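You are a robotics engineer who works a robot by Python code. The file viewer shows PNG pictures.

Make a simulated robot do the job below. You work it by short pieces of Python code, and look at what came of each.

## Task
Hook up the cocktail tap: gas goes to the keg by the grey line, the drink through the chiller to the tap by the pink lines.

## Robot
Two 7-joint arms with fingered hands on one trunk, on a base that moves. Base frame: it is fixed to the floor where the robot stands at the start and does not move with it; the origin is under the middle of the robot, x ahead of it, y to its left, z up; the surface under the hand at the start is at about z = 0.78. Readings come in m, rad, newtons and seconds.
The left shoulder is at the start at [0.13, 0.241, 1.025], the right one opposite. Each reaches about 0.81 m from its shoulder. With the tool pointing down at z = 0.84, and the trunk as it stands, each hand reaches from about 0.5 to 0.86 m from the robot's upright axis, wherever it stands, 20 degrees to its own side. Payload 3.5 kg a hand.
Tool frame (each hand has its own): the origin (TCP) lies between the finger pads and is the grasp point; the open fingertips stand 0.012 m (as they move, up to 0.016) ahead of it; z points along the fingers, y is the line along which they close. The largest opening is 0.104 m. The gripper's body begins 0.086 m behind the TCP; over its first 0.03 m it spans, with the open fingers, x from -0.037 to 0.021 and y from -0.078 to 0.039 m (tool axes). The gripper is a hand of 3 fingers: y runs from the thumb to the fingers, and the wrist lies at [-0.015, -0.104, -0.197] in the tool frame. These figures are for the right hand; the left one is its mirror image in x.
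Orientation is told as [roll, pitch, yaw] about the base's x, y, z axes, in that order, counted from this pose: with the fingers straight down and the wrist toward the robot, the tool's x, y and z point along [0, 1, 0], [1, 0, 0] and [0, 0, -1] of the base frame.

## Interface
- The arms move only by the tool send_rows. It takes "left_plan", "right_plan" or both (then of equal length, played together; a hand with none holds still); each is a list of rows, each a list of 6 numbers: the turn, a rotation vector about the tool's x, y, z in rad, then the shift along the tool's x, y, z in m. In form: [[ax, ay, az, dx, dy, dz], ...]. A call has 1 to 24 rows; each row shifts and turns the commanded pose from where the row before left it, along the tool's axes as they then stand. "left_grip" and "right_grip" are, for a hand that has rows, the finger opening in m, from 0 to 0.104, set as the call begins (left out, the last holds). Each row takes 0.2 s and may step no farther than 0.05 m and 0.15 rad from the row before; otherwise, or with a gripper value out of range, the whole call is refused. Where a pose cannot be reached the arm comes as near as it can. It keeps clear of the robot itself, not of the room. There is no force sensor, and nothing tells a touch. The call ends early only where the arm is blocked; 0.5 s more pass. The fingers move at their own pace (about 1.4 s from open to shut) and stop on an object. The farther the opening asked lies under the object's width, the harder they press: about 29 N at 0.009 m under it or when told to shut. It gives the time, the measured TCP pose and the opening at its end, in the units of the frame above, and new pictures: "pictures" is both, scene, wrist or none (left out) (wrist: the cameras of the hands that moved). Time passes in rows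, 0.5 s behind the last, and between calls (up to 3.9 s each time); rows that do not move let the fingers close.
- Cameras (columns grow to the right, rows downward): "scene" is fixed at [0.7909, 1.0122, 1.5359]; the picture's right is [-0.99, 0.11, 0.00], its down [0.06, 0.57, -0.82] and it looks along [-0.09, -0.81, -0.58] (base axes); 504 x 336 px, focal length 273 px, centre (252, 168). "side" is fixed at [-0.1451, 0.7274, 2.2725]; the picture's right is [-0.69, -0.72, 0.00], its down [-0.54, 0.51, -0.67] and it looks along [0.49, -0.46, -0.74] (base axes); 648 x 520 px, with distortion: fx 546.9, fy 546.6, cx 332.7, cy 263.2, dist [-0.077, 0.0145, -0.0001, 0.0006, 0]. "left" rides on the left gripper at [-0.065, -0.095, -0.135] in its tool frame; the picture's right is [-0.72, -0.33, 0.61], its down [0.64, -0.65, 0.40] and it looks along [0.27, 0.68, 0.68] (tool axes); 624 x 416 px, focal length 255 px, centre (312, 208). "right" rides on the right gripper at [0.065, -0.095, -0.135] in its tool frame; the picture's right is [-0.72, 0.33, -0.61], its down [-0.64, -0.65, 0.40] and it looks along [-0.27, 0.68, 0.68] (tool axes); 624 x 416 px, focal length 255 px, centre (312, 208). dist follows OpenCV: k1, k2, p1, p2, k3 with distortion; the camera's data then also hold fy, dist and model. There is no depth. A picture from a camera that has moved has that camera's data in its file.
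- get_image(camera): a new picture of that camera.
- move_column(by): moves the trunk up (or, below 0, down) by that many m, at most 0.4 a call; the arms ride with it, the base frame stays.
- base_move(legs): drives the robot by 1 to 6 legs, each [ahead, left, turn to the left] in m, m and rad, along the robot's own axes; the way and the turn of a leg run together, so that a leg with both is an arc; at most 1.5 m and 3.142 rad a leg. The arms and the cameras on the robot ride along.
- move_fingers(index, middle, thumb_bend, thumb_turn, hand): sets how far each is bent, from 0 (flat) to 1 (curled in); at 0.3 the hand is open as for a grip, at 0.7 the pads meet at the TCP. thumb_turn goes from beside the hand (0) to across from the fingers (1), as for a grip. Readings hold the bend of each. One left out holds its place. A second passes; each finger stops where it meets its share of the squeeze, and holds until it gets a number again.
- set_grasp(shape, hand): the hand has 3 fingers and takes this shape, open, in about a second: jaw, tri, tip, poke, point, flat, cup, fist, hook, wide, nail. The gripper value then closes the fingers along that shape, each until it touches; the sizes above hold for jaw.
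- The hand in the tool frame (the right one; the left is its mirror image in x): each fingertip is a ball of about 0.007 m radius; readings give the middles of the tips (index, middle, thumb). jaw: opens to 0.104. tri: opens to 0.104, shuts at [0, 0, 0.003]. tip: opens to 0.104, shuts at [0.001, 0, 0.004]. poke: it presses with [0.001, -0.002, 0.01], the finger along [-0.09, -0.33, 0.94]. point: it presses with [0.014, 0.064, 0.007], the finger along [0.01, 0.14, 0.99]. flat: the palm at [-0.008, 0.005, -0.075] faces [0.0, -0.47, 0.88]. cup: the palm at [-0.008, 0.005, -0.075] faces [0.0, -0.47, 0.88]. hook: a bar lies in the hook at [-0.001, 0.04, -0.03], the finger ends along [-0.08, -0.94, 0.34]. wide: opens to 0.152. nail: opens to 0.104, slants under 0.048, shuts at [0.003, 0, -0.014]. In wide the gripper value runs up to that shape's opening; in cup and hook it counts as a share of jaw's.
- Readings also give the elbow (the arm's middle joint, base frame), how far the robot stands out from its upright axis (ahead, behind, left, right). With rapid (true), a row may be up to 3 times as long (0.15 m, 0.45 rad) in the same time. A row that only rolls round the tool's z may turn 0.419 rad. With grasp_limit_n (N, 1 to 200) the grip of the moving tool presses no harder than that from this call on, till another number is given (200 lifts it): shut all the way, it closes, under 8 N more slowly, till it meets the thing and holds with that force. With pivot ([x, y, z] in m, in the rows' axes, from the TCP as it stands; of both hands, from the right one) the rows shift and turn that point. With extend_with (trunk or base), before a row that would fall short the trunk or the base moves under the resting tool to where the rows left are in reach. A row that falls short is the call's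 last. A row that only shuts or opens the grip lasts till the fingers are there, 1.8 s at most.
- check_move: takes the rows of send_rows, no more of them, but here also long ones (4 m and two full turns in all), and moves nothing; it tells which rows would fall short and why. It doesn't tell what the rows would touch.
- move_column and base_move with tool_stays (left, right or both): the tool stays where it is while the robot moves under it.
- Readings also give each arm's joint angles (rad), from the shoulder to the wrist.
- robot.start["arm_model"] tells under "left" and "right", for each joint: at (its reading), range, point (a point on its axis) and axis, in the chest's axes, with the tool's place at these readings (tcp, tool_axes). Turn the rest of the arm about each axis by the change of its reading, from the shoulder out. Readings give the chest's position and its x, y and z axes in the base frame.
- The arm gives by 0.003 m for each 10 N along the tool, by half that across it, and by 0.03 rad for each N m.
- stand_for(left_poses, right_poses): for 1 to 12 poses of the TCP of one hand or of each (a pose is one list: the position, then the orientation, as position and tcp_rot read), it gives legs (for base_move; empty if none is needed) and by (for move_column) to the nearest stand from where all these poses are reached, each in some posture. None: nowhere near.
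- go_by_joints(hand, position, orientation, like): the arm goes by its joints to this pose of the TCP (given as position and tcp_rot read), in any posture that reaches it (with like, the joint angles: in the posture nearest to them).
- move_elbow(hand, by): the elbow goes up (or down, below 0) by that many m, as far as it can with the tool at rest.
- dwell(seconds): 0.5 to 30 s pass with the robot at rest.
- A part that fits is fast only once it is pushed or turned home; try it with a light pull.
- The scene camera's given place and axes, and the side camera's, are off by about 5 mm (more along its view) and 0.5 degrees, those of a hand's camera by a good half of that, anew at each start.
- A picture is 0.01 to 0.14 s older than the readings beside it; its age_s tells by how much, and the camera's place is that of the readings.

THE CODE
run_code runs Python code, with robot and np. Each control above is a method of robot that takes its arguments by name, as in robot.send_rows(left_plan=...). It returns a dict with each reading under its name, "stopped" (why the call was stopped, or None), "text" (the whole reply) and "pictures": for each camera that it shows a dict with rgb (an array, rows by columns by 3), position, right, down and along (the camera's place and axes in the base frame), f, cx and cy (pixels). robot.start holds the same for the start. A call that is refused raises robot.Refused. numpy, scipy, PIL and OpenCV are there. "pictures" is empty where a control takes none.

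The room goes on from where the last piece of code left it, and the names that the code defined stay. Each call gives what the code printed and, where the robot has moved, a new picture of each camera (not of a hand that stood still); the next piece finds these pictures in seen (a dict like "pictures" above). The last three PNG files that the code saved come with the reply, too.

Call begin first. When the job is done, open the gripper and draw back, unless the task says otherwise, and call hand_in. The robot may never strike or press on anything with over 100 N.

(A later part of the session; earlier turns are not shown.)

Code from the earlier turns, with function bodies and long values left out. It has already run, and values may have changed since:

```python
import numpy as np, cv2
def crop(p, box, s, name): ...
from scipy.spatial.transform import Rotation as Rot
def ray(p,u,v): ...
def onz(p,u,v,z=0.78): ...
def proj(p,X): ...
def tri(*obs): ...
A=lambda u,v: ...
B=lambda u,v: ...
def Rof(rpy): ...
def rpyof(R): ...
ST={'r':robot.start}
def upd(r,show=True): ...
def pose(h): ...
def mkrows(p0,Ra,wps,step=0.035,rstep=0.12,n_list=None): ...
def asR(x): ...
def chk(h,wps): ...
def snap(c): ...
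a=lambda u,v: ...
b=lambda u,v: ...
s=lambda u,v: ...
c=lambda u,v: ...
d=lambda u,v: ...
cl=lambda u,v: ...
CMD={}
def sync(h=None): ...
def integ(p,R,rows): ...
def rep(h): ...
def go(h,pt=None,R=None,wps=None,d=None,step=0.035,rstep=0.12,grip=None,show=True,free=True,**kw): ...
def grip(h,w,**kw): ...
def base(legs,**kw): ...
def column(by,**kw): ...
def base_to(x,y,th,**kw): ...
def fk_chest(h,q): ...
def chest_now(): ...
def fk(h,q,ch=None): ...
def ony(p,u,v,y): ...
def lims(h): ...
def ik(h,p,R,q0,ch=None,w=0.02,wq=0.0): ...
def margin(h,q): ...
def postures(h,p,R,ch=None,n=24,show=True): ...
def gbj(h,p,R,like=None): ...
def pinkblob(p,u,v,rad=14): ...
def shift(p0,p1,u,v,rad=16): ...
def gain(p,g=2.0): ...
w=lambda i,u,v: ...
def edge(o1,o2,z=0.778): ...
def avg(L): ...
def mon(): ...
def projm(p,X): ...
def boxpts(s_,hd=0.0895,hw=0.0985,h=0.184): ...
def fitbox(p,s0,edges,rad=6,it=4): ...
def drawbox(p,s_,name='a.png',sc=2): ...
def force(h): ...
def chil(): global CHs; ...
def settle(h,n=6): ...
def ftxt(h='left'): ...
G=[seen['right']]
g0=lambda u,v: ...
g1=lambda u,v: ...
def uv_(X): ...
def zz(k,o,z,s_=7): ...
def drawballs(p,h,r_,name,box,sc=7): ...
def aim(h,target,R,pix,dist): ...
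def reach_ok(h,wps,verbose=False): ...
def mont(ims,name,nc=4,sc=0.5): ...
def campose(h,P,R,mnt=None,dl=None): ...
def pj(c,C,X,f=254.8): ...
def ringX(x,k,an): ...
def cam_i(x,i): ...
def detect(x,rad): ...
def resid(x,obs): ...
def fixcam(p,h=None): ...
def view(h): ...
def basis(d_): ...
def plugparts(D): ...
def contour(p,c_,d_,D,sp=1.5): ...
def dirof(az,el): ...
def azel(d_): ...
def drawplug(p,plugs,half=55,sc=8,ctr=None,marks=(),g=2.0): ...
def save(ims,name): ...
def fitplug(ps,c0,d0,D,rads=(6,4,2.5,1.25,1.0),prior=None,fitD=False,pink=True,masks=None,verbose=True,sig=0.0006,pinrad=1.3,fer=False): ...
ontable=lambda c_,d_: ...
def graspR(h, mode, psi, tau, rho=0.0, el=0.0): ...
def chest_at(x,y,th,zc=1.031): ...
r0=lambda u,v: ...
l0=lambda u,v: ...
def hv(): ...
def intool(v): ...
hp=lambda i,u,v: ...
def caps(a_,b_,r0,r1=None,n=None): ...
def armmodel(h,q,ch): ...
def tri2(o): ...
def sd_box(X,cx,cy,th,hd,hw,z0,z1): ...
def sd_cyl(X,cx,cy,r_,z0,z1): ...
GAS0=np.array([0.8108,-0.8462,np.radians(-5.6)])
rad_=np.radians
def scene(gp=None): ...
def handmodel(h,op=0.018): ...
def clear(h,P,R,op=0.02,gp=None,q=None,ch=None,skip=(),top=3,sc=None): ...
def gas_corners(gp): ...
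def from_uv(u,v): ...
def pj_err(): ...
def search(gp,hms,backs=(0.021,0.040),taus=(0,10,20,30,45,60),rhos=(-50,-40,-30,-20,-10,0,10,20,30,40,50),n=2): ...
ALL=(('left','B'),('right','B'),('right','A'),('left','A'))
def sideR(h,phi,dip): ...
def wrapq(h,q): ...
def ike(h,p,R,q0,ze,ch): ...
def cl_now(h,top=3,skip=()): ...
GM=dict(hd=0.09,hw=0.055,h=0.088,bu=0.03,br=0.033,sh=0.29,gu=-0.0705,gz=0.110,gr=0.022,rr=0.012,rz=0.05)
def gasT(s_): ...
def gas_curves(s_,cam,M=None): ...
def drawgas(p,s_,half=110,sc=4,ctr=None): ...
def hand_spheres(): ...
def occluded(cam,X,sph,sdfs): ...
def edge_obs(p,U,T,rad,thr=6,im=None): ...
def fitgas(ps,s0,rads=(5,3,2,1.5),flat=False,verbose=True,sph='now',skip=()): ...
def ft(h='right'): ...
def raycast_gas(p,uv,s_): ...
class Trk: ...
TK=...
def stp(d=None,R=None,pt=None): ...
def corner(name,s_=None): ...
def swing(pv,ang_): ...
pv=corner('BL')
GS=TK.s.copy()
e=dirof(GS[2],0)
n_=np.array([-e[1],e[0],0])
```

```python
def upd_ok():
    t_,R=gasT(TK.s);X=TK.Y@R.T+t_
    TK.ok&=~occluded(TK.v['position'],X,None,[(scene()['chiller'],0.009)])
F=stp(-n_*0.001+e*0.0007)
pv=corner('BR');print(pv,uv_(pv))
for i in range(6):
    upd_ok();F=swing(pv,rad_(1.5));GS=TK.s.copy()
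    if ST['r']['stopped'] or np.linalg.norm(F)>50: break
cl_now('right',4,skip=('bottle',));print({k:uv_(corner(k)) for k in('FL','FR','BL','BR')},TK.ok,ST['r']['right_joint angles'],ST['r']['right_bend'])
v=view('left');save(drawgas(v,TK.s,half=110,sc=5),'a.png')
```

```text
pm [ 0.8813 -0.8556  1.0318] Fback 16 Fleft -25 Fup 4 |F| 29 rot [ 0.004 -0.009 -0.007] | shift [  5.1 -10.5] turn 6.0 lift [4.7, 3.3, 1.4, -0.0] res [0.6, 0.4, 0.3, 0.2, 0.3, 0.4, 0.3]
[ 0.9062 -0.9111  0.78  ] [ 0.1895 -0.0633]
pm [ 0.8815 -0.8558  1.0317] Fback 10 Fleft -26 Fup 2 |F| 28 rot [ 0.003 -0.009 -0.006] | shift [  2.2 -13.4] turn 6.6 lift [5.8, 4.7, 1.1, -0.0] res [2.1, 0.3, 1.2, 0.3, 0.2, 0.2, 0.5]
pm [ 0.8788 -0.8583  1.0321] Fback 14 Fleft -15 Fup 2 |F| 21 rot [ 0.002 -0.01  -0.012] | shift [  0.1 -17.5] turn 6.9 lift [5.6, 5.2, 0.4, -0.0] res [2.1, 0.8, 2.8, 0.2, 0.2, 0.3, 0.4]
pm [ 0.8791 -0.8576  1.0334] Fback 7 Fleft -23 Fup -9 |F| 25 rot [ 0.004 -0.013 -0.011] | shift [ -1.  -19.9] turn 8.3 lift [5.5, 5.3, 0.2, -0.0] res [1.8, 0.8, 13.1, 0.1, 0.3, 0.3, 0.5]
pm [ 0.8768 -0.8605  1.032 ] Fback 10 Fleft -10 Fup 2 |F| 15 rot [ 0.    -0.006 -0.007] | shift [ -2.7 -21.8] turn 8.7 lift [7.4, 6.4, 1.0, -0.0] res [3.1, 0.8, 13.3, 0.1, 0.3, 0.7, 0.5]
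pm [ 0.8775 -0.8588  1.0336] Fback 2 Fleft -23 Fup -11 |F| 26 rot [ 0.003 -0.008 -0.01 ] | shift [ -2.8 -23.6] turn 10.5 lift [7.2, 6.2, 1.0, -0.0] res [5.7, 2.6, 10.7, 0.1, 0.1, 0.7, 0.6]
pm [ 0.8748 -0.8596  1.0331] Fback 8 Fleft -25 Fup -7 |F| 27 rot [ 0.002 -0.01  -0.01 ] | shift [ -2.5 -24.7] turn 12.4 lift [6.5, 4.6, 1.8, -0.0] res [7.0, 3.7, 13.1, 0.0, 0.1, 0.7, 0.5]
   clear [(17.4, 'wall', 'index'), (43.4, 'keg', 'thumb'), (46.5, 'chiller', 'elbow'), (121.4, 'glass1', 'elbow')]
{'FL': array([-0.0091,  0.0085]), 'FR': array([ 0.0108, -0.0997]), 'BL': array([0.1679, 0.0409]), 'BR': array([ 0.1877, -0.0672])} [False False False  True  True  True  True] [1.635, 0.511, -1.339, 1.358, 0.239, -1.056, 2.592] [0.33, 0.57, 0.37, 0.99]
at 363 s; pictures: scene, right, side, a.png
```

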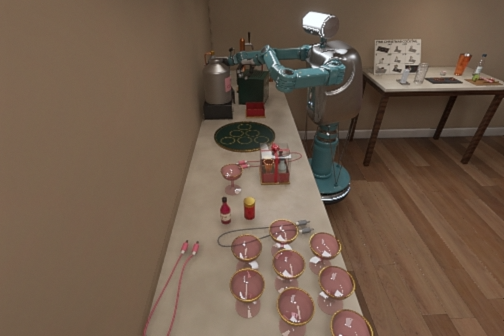

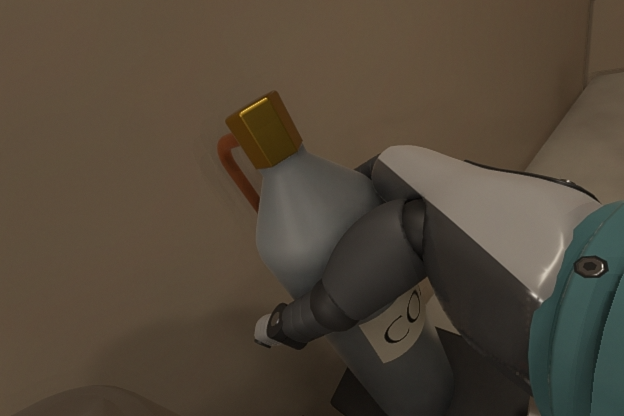

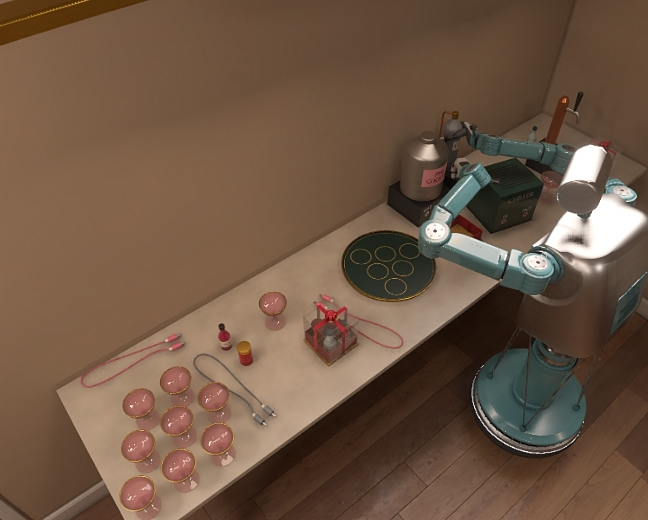

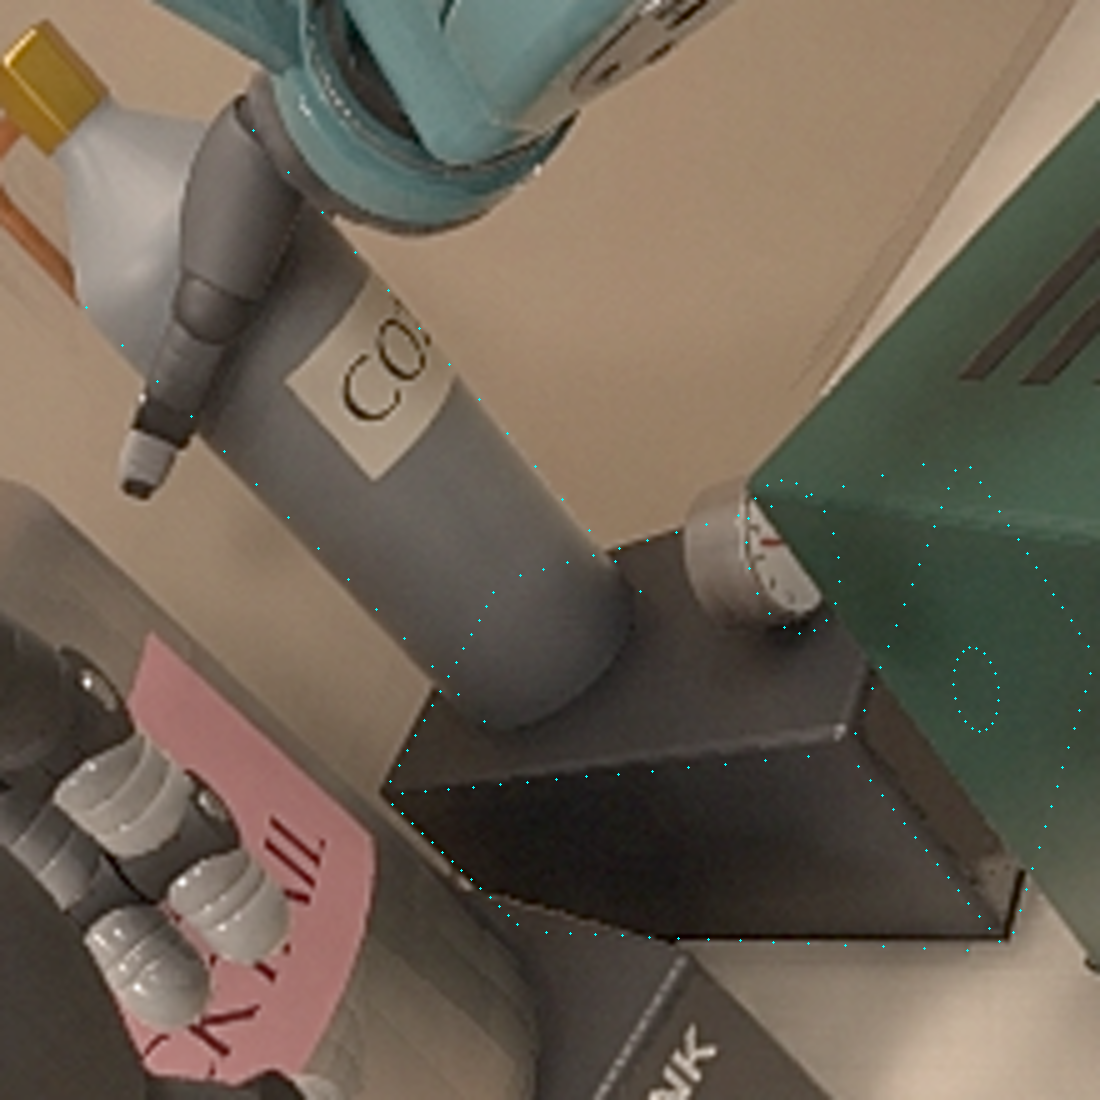

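```python
def stp2(d=None,R=None,pt=None):
    global GS
    go('right',pt,R,d=d,show=False,free=False)
    F,tx=ft();P,Rh=pose('right');hb=P+Rh@TK.hl
    GS,t2=fitgas([view('left'),view('right')],GS,rads=(6,3,1.5),verbose=False,skip=('ring',))
    t_,R_=gasT(GS);print(tx,'|',t2,'hand-bottle',np.round((hb-(t_+R_@[GM['bu'],0,0.26]))*1000,1));return F
def swing2(pv,ang_):
    global GS
    cp,cR=CMD['right'];Rz=Rot.from_euler('z',ang_).as_matrix();GS[:2]=(pv+Rz@(np.r_[GS[:2],pv[2]]-pv))[:2];GS[2]+=ang_
    return stp2(pt=pv+Rz@(cp-pv),R=Rz@cR)
GS=TK.s.copy();stp2([0,0,0])
for i in range(4):
    F=swing2(pv,rad_(1.5))
    if ST['r']['stopped'] or np.linalg.norm(F)>50: break
cl_now('right',4,skip=('bottle',));print({k:uv_(corner(k,GS)) for k in('FL','FR','BL','BR')},ST['r']['right_joint angles'],ST['r']['right_bend'])
v=view('left');save(drawgas(v,GS,half=110,sc=5),'a.png')
```

```text
pm [ 0.8748 -0.8593  1.0331] Fback 8 Fleft -27 Fup -7 |F| 29 rot [ 0.002 -0.01  -0.008] | gas shift mm [ -4.6 -20.4] turn 16.2 tilt [2.69 2.25] lift {'FL': 13.7, 'FR': 8.5, 'BL': 6.6, 'BR': 1.5} n 77 res 0.45 hand-bottle [-2.5  1.3 -1.8]
pm [ 0.874  -0.8622  1.0327] Fback 4 Fleft -13 Fup -4 |F| 15 rot [ 0.002 -0.013 -0.006] | gas shift mm [ -6.5 -25.5] turn 14.8 tilt [1.7  3.17] lift {'FL': 14.6, 'FR': 11.4, 'BL': 4.7, 'BR': 1.4} n 73 res 0.34 hand-bottle [-4.3 -1.5 -2.2]
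pm [ 0.873  -0.8629  1.0329] Fback 4 Fleft -14 Fup -5 |F| 15 rot [ 0.003 -0.013 -0.009] | gas shift mm [ -6.5 -27.9] turn 15.0 tilt [1.39 3.32] lift {'FL': 14.0, 'FR': 11.4, 'BL': 3.6, 'BR': 0.9} n 76 res 0.31 hand-bottle [-5.5 -2.1 -1.3]
pm [ 0.8714 -0.8625  1.0329] Fback 6 Fleft -22 Fup -6 |F| 23 rot [ 0.006 -0.013 -0.007] | gas shift mm [-10.7 -28.8] turn 16.0 tilt [1.81 4.42] lift {'FL': 18.6, 'FR': 15.1, 'BL': 4.7, 'BR': 1.2} n 73 res 0.38 hand-bottle [-7.7 -1.5 -2.8]
pm [ 0.8689 -0.8645  1.0335] Fback 10 Fleft -19 Fup -8 |F| 23 rot [ 0.01  -0.01  -0.007] | gas shift mm [-10.4 -32.4] turn 17.8 tilt [1.69 3.93] lift {'FL': 16.2, 'FR': 13.0, 'BL': 3.9, 'BR': 0.7} n 71 res 0.30 hand-bottle [-7.8 -2.3 -1.2]
   clear [(19.3, 'wall', 'index'), (50.7, 'keg', 'thumb'), (60.6, 'chiller', 'forearm'), (116.3, 'glass1', 'elbow')]
{'FL': array([-0.0194, -0.0092]), 'FR': array([ 0.0105, -0.115 ]), 'BL': array([0.1534, 0.0399]), 'BR': array([ 0.1832, -0.066 ])} [1.623, 0.586, -1.323, 1.4, 0.3, -0.929, 2.522] [0.34, 0.56, 0.37, 1.0]
at 366 s; pictures: scene, right, side, a.png
```

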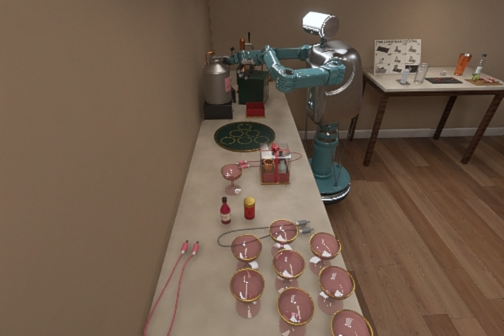

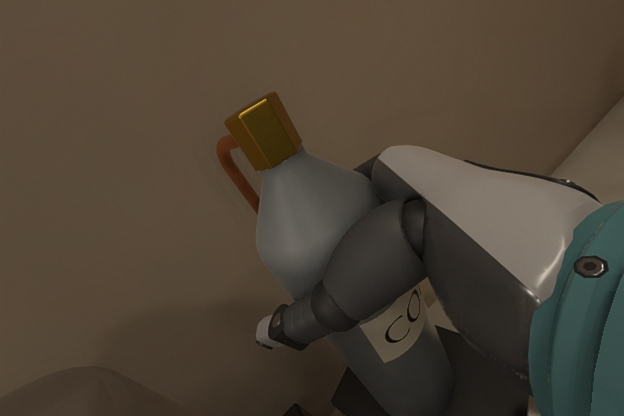

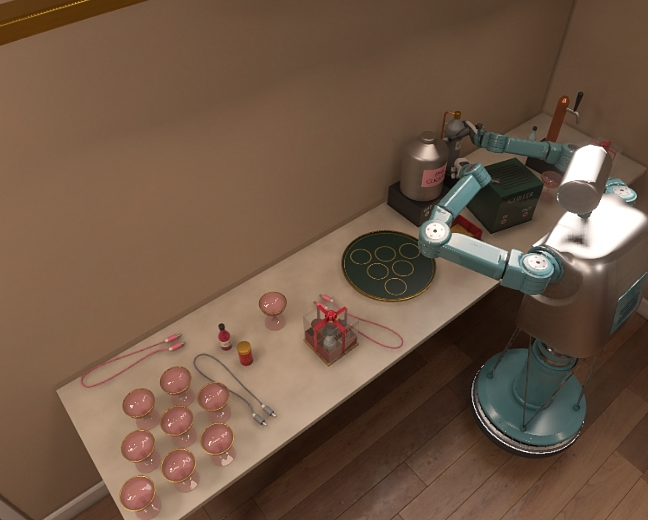

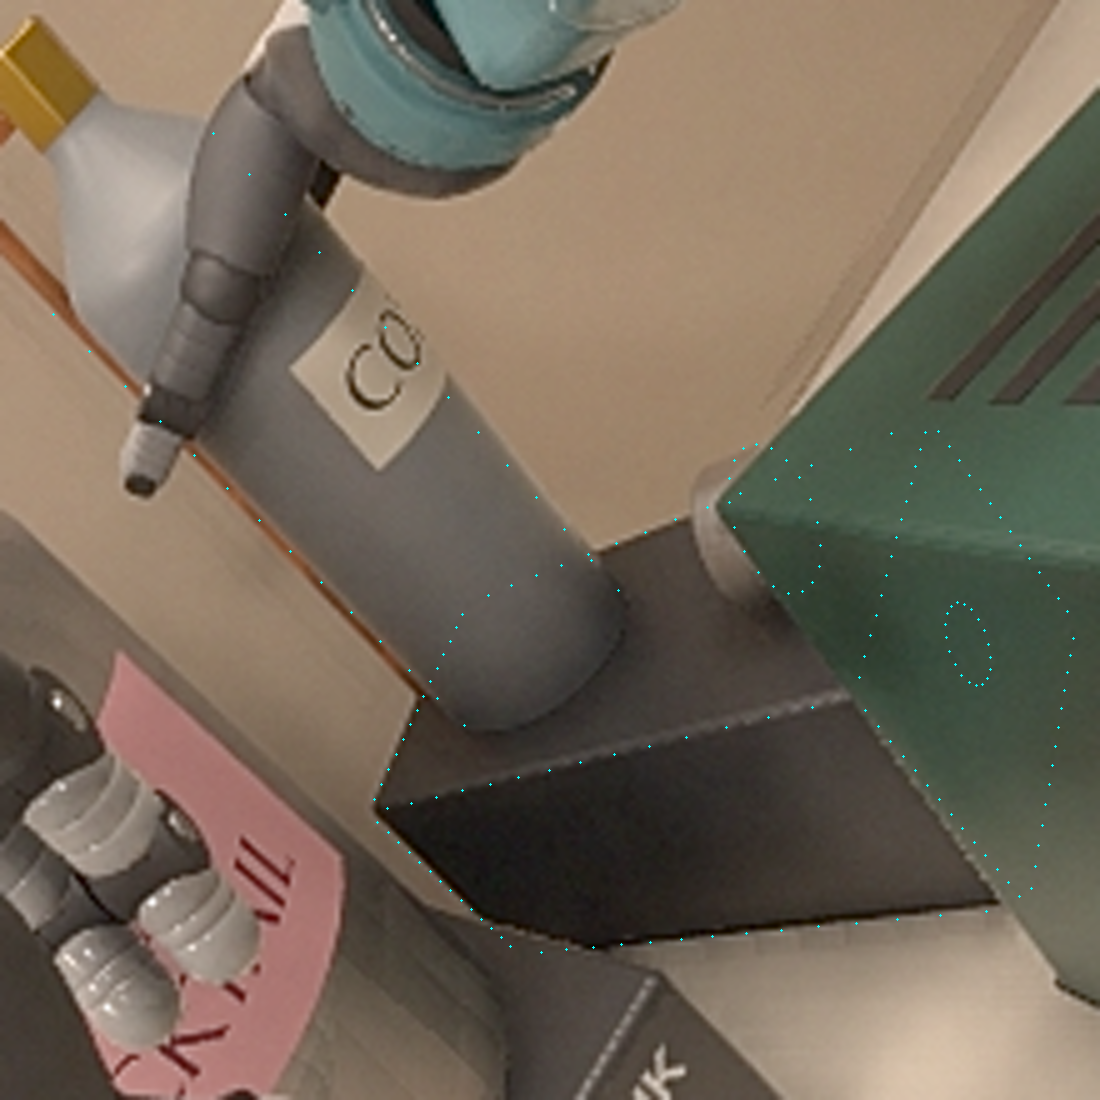

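```python
GS=np.r_[GS[:2],GAS0[2]+rad_(20),0,0,0];e=dirof(GS[2],0);n_=np.array([-e[1],e[0],0])
for i in range(4):
    go('right',d=(-e*0.008+n_*0.008+np.array([0,0,-0.004]))/4,show=False,free=False);print(ft()[1])
grip('right',0.098);r=upd(robot.dwell(seconds=1.0),False);print(ft()[1])
apn=CMD['right'][1][:,2].copy();apn[2]=0;apn/=np.linalg.norm(apn)
go('right',d=-apn*0.012,step=0.006)
go('right',d=-apn*0.085+np.array([0,0,0.01]),step=0.02);cl_now('right',4)
vl=view('left');vr=view('right')
GS,_=fitgas([vl,vr],np.r_[GAS0[:2]+[-0.008,-0.034],GAS0[2]+rad_(20)],flat=True,rads=(8,5,3,1.5),skip=('b1','b2'))
print({k:uv_(corner(k,GS)) for k in('FL','FR','BL','BR')})
save(drawgas(vl,GS,half=110,sc=5),'a.png');save(drawgas(vr,GS,half=140,sc=4,ctr=np.r_[GS[:2],1.0]),'b.png')
```

```text
pm [ 0.8664 -0.8633  1.0324] Fback 10 Fleft -18 Fup -7 |F| 21 rot [ 0.008 -0.011 -0.007]
pm [ 0.8654 -0.8608  1.0316] Fback 4 Fleft -21 Fup -10 |F| 23 rot [ 0.003 -0.011 -0.006]
pm [ 0.8649 -0.8612  1.0313] Fback -5 Fleft -5 Fup -15 |F| 17 rot [ 0.002 -0.006 -0.004]
pm [ 0.8636 -0.8605  1.0302] Fback -9 Fleft 2 Fup -15 |F| 18 rot [ 0.004 -0.005 -0.004]
right at [ 0.8635 -0.8608  1.0298] [1.195, 0.006, -1.0] meas-cmd mm [ 1.6 -0.1  1.8] rot [ 0.01   0.003 -0.001] open 0.0958 bend [0.31, 0.33, 0.34, 0.97] elb [0.4257, -1.0437, 1.0541] q [1.614, 0.597, -1.319, 1.435, 0.304, -0.949, 2.52] t 369.8
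  tips [[0.0064, 0.0557, 0.0038], [-0.0103, 0.055, 0.0037], [0.0001, -0.0585, 0.0021]]
pm [ 0.8635 -0.8606  1.0298] Fback -8 Fleft 2 Fup -13 |F| 15 rot [ 0.01  -0.    -0.003]
right at [ 0.8531 -0.8662  1.0279] [1.195, 0.004, -1.002] meas-cmd mm [ 1.3  1.  -0.1] rot [ 0.008  0.002 -0.003] open 0.0961 bend [0.34, 0.33, 0.17, 0.98] elb [0.4207, -1.0554, 1.0608] q [1.621, 0.637, -1.34, 1.491, 0.304, -0.963, 2.546] t 371.8
right at [ 0.782  -0.9117  1.04  ] [1.193, 0.003, -1.001] meas-cmd mm [1.3 1.1 2. ] rot [ 0.004  0.002 -0.001] open 0.095 bend [0.33, 0.32, 0.34, 0.99] elb [0.3626, -1.1131, 1.0642] q [1.588, 0.916, -1.306, 1.85, 0.339, -1.044, 2.567] t 373.2
   clear [(46.5, 'bottle', 'thumb'), (76.9, 'chiller', 'flange'), (97.4, 'wall', 'index'), (103.2, 'keg', 'thumb')]
gas shift mm [ -1.2 -36.1] turn 20.2 tilt [ 0. -0.] lift {'FL': 1.7, 'FR': 1.7, 'BL': 1.7, 'BR': 1.7} n 73 res 0.32
{'FL': array([-0.0113, -0.0165]), 'FR': array([ 0.023, -0.121]), 'BL': array([0.1597, 0.0397]), 'BR': array([ 0.194 , -0.0649])}
at 373 s; pictures: scene, right, side, a.png, b.png
```

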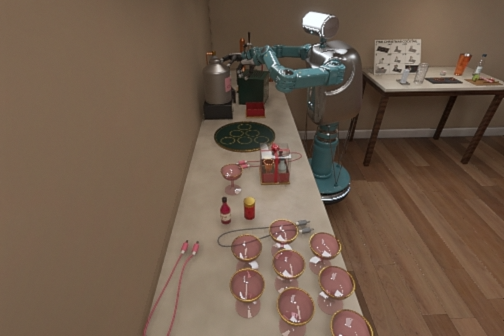

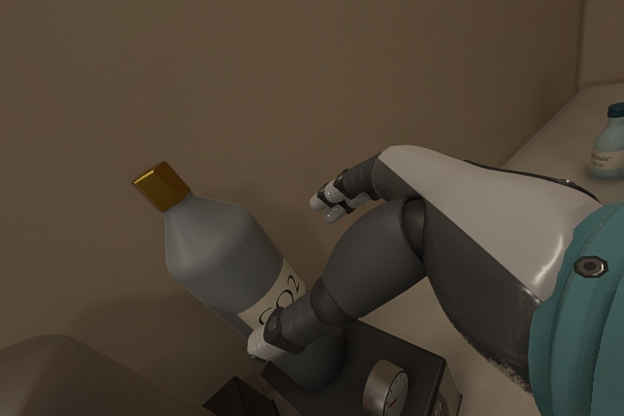

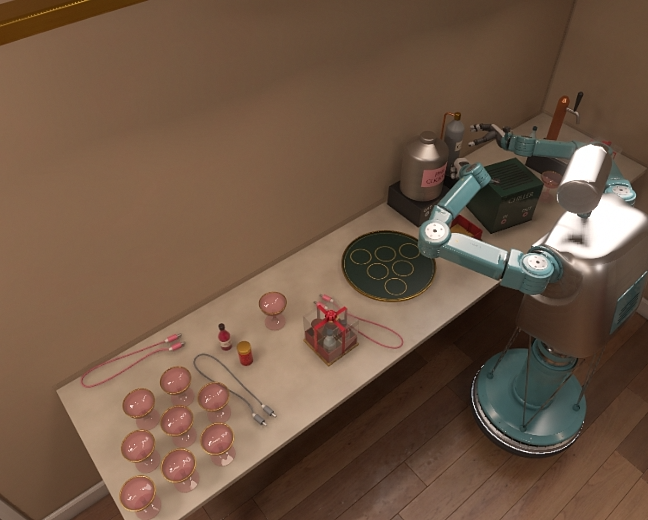

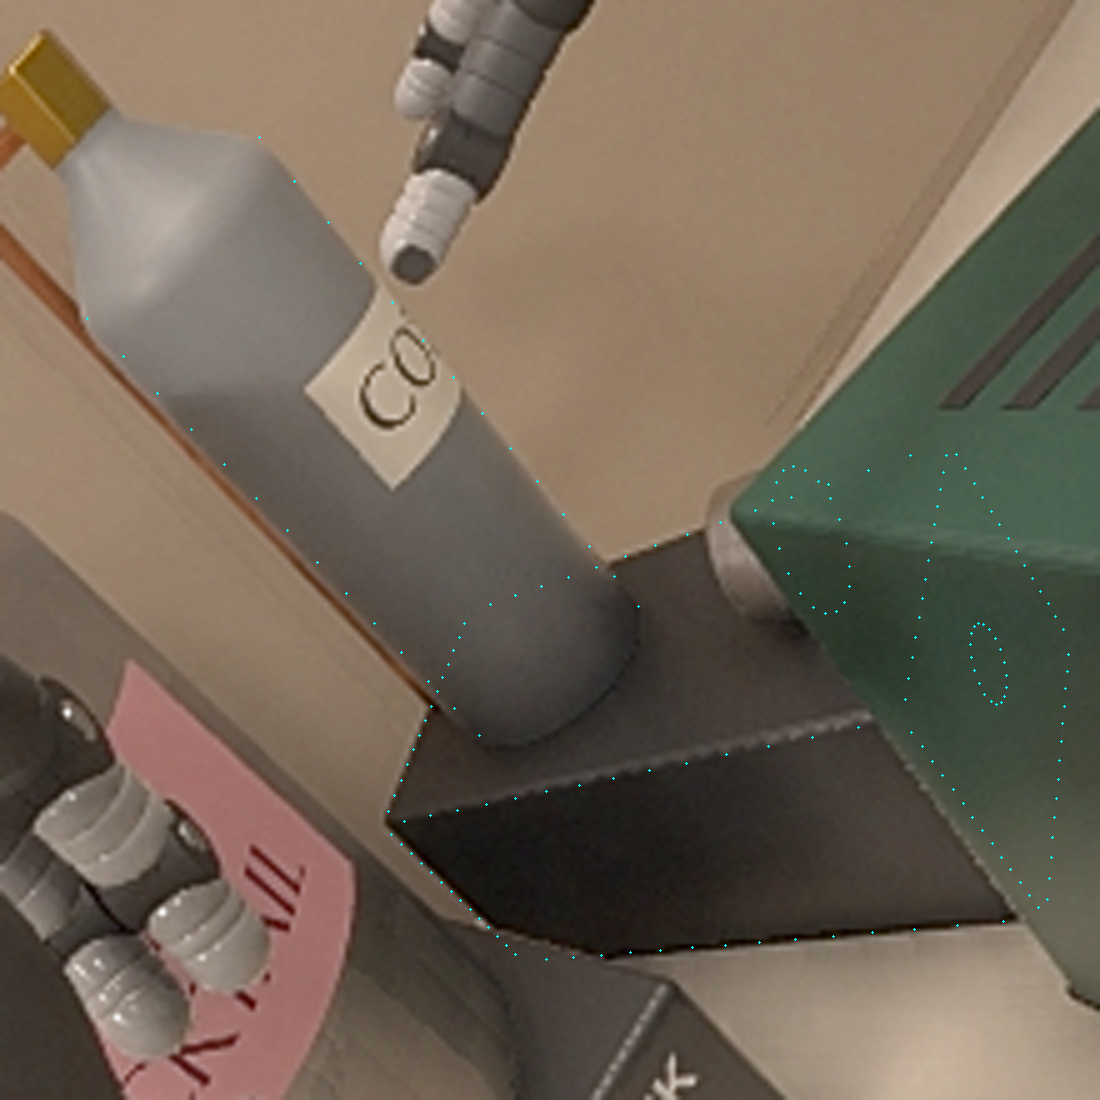

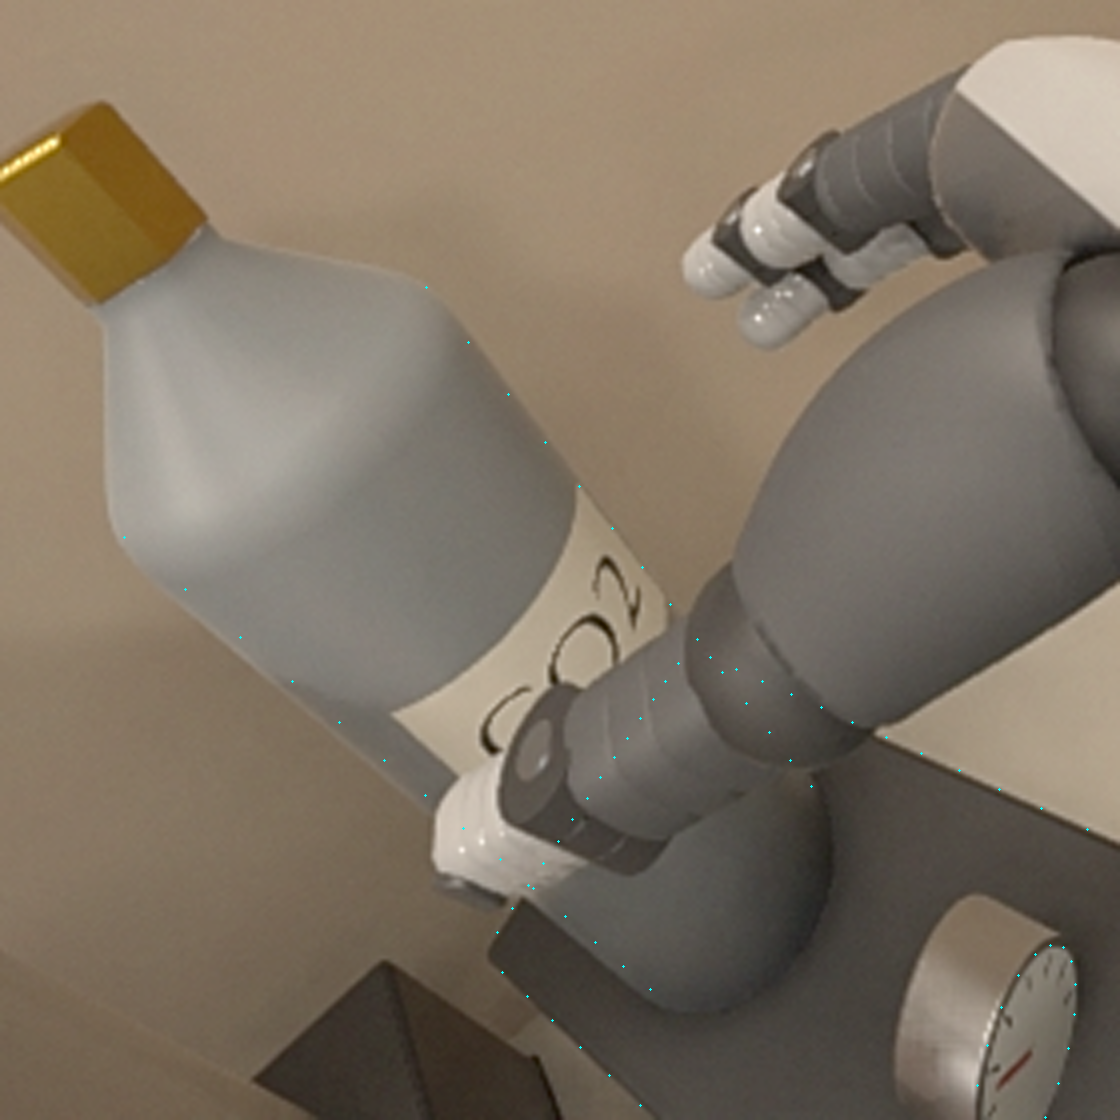

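```python
GASP=GS[:3].copy()
Rv=Rof([0,0.1,0.45])
wps=[([0.72,-0.98,1.12],sideR('right',rad_(30),rad_(40))),([0.70,-1.02,1.10],Rv),([0.74,-1.03,1.04],Rv)]
for P,R in wps: print(clear('right',np.array(P),R,0.05))
if reach_ok('right',wps,True): go('right',wps=wps,grip=0.03)
cl_now('right')
vr=view('right');vl=view('left');G.append(vr)
GS,_=fitgas([vr],GS[:3],flat=True,rads=(5,3,1.5),skip=('b1','b2'))
GS,_=fitgas([vl,vr],GS[:3],flat=True,rads=(5,3,1.5),skip=('b1','b2'))
print({k:uv_(corner(k,GS)) for k in('FL','FR','BL','BR')})
save(drawgas(vr,GS,half=140,sc=4,ctr=np.r_[GS[:2],0.84]),'a.png')
```

```text
[(118.5, 'bottle', 'thumb'), (152.0, 'chiller', 'thumb'), (168.5, 'wall', 'index')]
[(122.3, 'bottle', 'index'), (133.7, 'chiller', 'thumb'), (157.6, 'wall', 'middle')]
[(99.6, 'bottle', 'index'), (106.9, 'chiller', 'thumb'), (117.0, 'wall', 'middle')]
right every row is in reach
right at [ 0.7405 -1.0298  1.0412] [0.004, 0.098, 0.453] meas-cmd mm [0.5 0.2 1.2] rot [ 0.004 -0.     0.003] open 0.0279 bend [0.58, 0.59, 0.59, 1.0] elb [0.4122, -1.0637, 1.1488] q [1.932, 0.674, -1.218, 0.799, 1.548, -1.456, -0.379] t 378.1
   clear [(102.3, 'bottle', 'index'), (113.3, 'chiller', 'thumb'), (119.9, 'wall', 'middle')]
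gas shift mm [ -0.4 -35.4] turn 21.3 tilt [0. 0.] lift {'FL': 0.7, 'FR': 0.7, 'BL': 0.7, 'BR': 0.7} n 114 res 0.31
gas shift mm [ -0.8 -36. ] turn 21.2 tilt [0. 0.] lift {'FL': 1.8, 'FR': 1.8, 'BL': 1.8, 'BR': 1.8} n 158 res 0.33
{'FL': array([-0.0114, -0.0181]), 'FR': array([ 0.0247, -0.122 ]), 'BL': array([0.1586, 0.041 ]), 'BR': array([ 0.1948, -0.0629])}
at 378 s; pictures: scene, right, side, a.png
```

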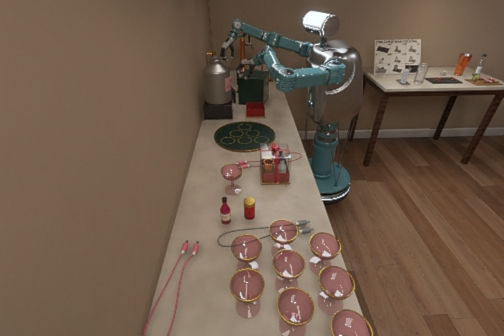

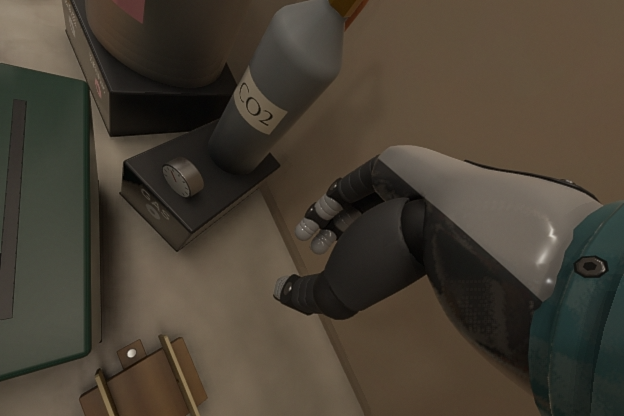

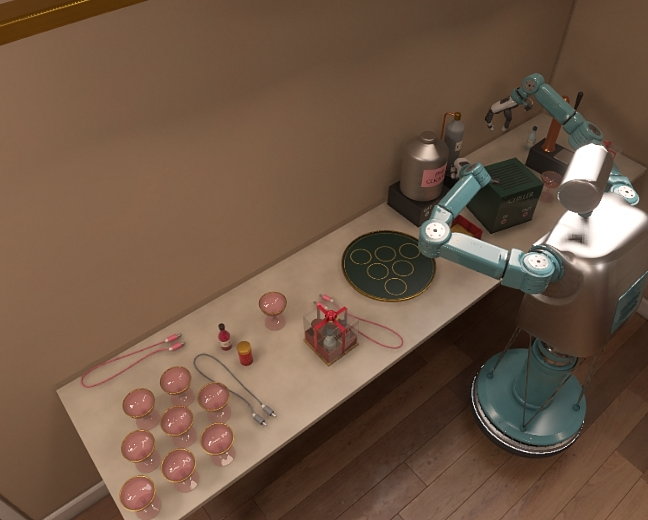

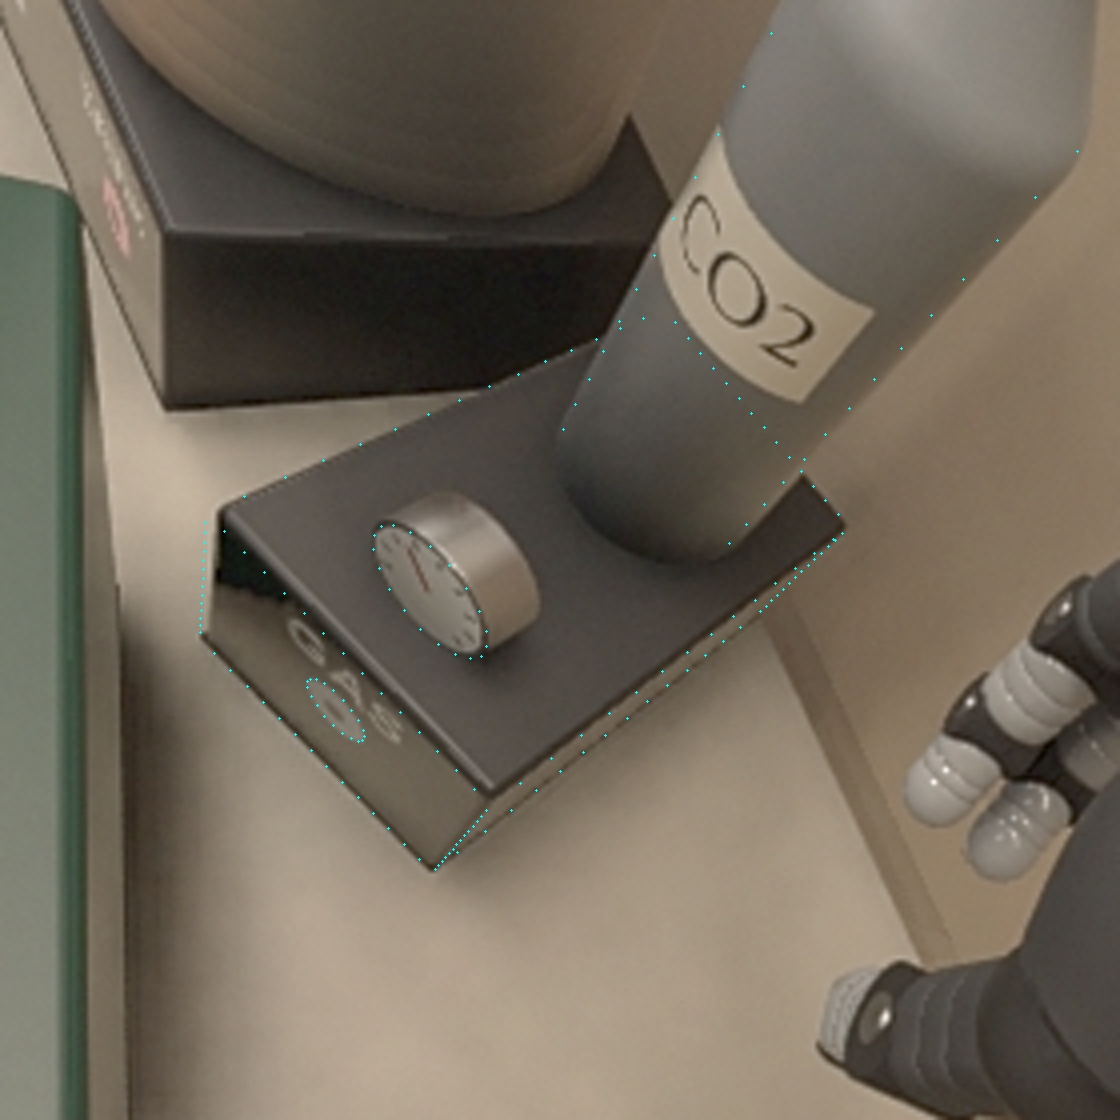

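```python
GS1=np.r_[GAS0[:2]+[-0.0008,-0.036],GAS0[2]+rad_(21.2)];GASP=GS1.copy()
def turned(gp,name,deg):
    pv=gas_corners(gp)[name];Rz=Rot.from_euler('z',rad_(deg)).as_matrix()[:2,:2];return np.r_[pv+Rz@(gp[:2]-pv),gp[2]+rad_(deg)]
for nm,gp in (('now',GS1),('BL6',turned(GS1,'BL',6)),('BR6',turned(GS1,'BR',6)),('BR8BL5',turned(turned(GS1,'BR',8),'BL',5)),('BR14BL5',turned(turned(GS1,'BR',14),'BL',5))):
    print(nm,'shift %.3f'%np.linalg.norm(gp[:2]-GAS0[:2]-[0.001,-0.0015]),{k:uv_(v).round(3).tolist() for k,v in gas_corners(gp).items()})
    search(gp,ALL,taus=(0,10),rhos=(-55,-50,-45,-40,-35,-25),n=2,backs=(0.019,0.038))
```

```text
now shift 0.035 {'FL': [-0.011, -0.018], 'FR': [0.025, -0.122], 'BL': [0.159, 0.041], 'BR': [0.195, -0.063], 'S': [0.007, -0.07]}
    left B [((6.3, 'chiller', 'thumb'), 0, -55), ((6.0, 'chiller', 'thumb'), 10, -50)]
    right B [((-0.6, 'rack', 'camera'), 0, -50), ((-0.7, 'chiller', 'index'), 0, -45)]
    right A [((6.3, 'chiller', 'thumb'), 0, -55), ((5.7, 'chiller', 'thumb'), 0, -50)]
    left A [((-2.9, 'chiller', 'middle'), 0, -55), ((-4.4, 'chiller', 'middle'), 0, -50)]
BL6 shift 0.042 {'FL': [-0.004, -0.036], 'FR': [0.043, -0.135], 'BL': [0.159, 0.041], 'BR': [0.206, -0.058], 'S': [0.019, -0.085]}
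    left B [((22.9, 'chiller', 'camera'), 0, -50), ((21.9, 'table', 'middle'), 0, -55)]
    right B [((14.1, 'chiller', 'index'), 10, -40), ((12.2, 'gauge', 'middle'), 0, -45)]
    right A [((21.6, 'gauge', 'thumb'), 0, -55), ((19.5, 'gauge', 'thumb'), 0, -50)]
    left A [((15.8, 'chiller', 'middle'), 0, -55), ((14.1, 'chiller', 'middle'), 0, -50)]
BR6 shift 0.045 {'FL': [-0.015, -0.04], 'FR': [0.032, -0.14], 'BL': [0.148, 0.037], 'BR': [0.195, -0.063], 'S': [0.008, -0.09]}
    left B [((15.1, 'chiller', 'thumb'), 0, -55), ((14.4, 'chiller', 'thumb'), 0, -50)]
    right B [((8.6, 'chiller', 'index'), 0, -45), ((7.1, 'chiller', 'index'), 0, -40)]
    right A [((15.1, 'chiller', 'thumb'), 0, -55), ((14.4, 'chiller', 'thumb'), 0, -50)]
    left A [((6.8, 'chiller', 'middle'), 0, -55), ((5.2, 'chiller', 'middle'), 0, -50)]
BR8BL5 shift 0.054 {'FL': [-0.008, -0.061], 'FR': [0.051, -0.154], 'BL': [0.144, 0.035], 'BR': [0.203, -0.058], 'S': [0.022, -0.108]}
    left B [((23.4, 'gauge', 'heel'), 0, -40), ((22.3, 'rack', 'index'), 0, -45)]
    right B [((18.9, 'gauge', 'middle'), 10, -35), ((18.7, 'gauge', 'middle'), 10, -40)]
    right A [((17.7, 'gauge', 'thumb'), 0, -45), ((17.0, 'gauge', 'thumb'), 0, -35)]
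    left A [((22.1, 'chiller', 'middle'), 10, -45), ((20.5, 'chiller', 'middle'), 10, -40)]
BR14BL5 shift 0.064 {'FL': [-0.007, -0.082], 'FR': [0.061, -0.169], 'BL': [0.135, 0.029], 'BR': [0.203, -0.057], 'S': [0.027, -0.125]}
    left B [((21.4, 'rack', 'index'), 0, -40), ((21.4, 'rack', 'index'), 0, -45)]
    right B [((19.2, 'gauge', 'middle'), 10, -25), ((18.9, 'gauge', 'middle'), 10, -35)]
    right A [((17.7, 'rack', 'middle'), 0, -50), ((17.7, 'gauge', 'thumb'), 0, -45)]
    left A [((23.6, 'gauge', 'index'), 10, -25), ((23.4, 'gauge', 'index'), 10, -35)]
at 378 s; pictures: none, as the robot has not moved
```

```python
import time
pS=snap('side');pC=snap('scene');pr=view('right');pl=view('left')
save(cv2.resize(pS['rgb'],None,fx=2,fy=2,interpolation=cv2.INTER_CUBIC),'side.png')
save(cv2.resize(pC['rgb'],None,fx=2.5,fy=2.5,interpolation=cv2.INTER_CUBIC),'scene.png')
save(np.vstack([cv2.resize(gain(pr,1.5),None,fx=1.6,fy=1.6,interpolation=cv2.INTER_CUBIC),cv2.resize(gain(pl,1.5),None,fx=1.6,fy=1.6,interpolation=cv2.INTER_CUBIC)]),'hands.png')
print(GASP,GAS0,gas_corners(GASP))
```

```text
[ 0.81   -0.8822  0.2723] [ 0.8108 -0.8462 -0.0977] {'FL': array([ 0.7085, -0.8534]), 'FR': array([ 0.7381, -0.9594]), 'BL': array([ 0.8819, -0.805 ]), 'BR': array([ 0.9115, -0.911 ]), 'S': array([ 0.7233, -0.9064])}
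at 378 s; pictures: side.png, scene.png, hands.png
```

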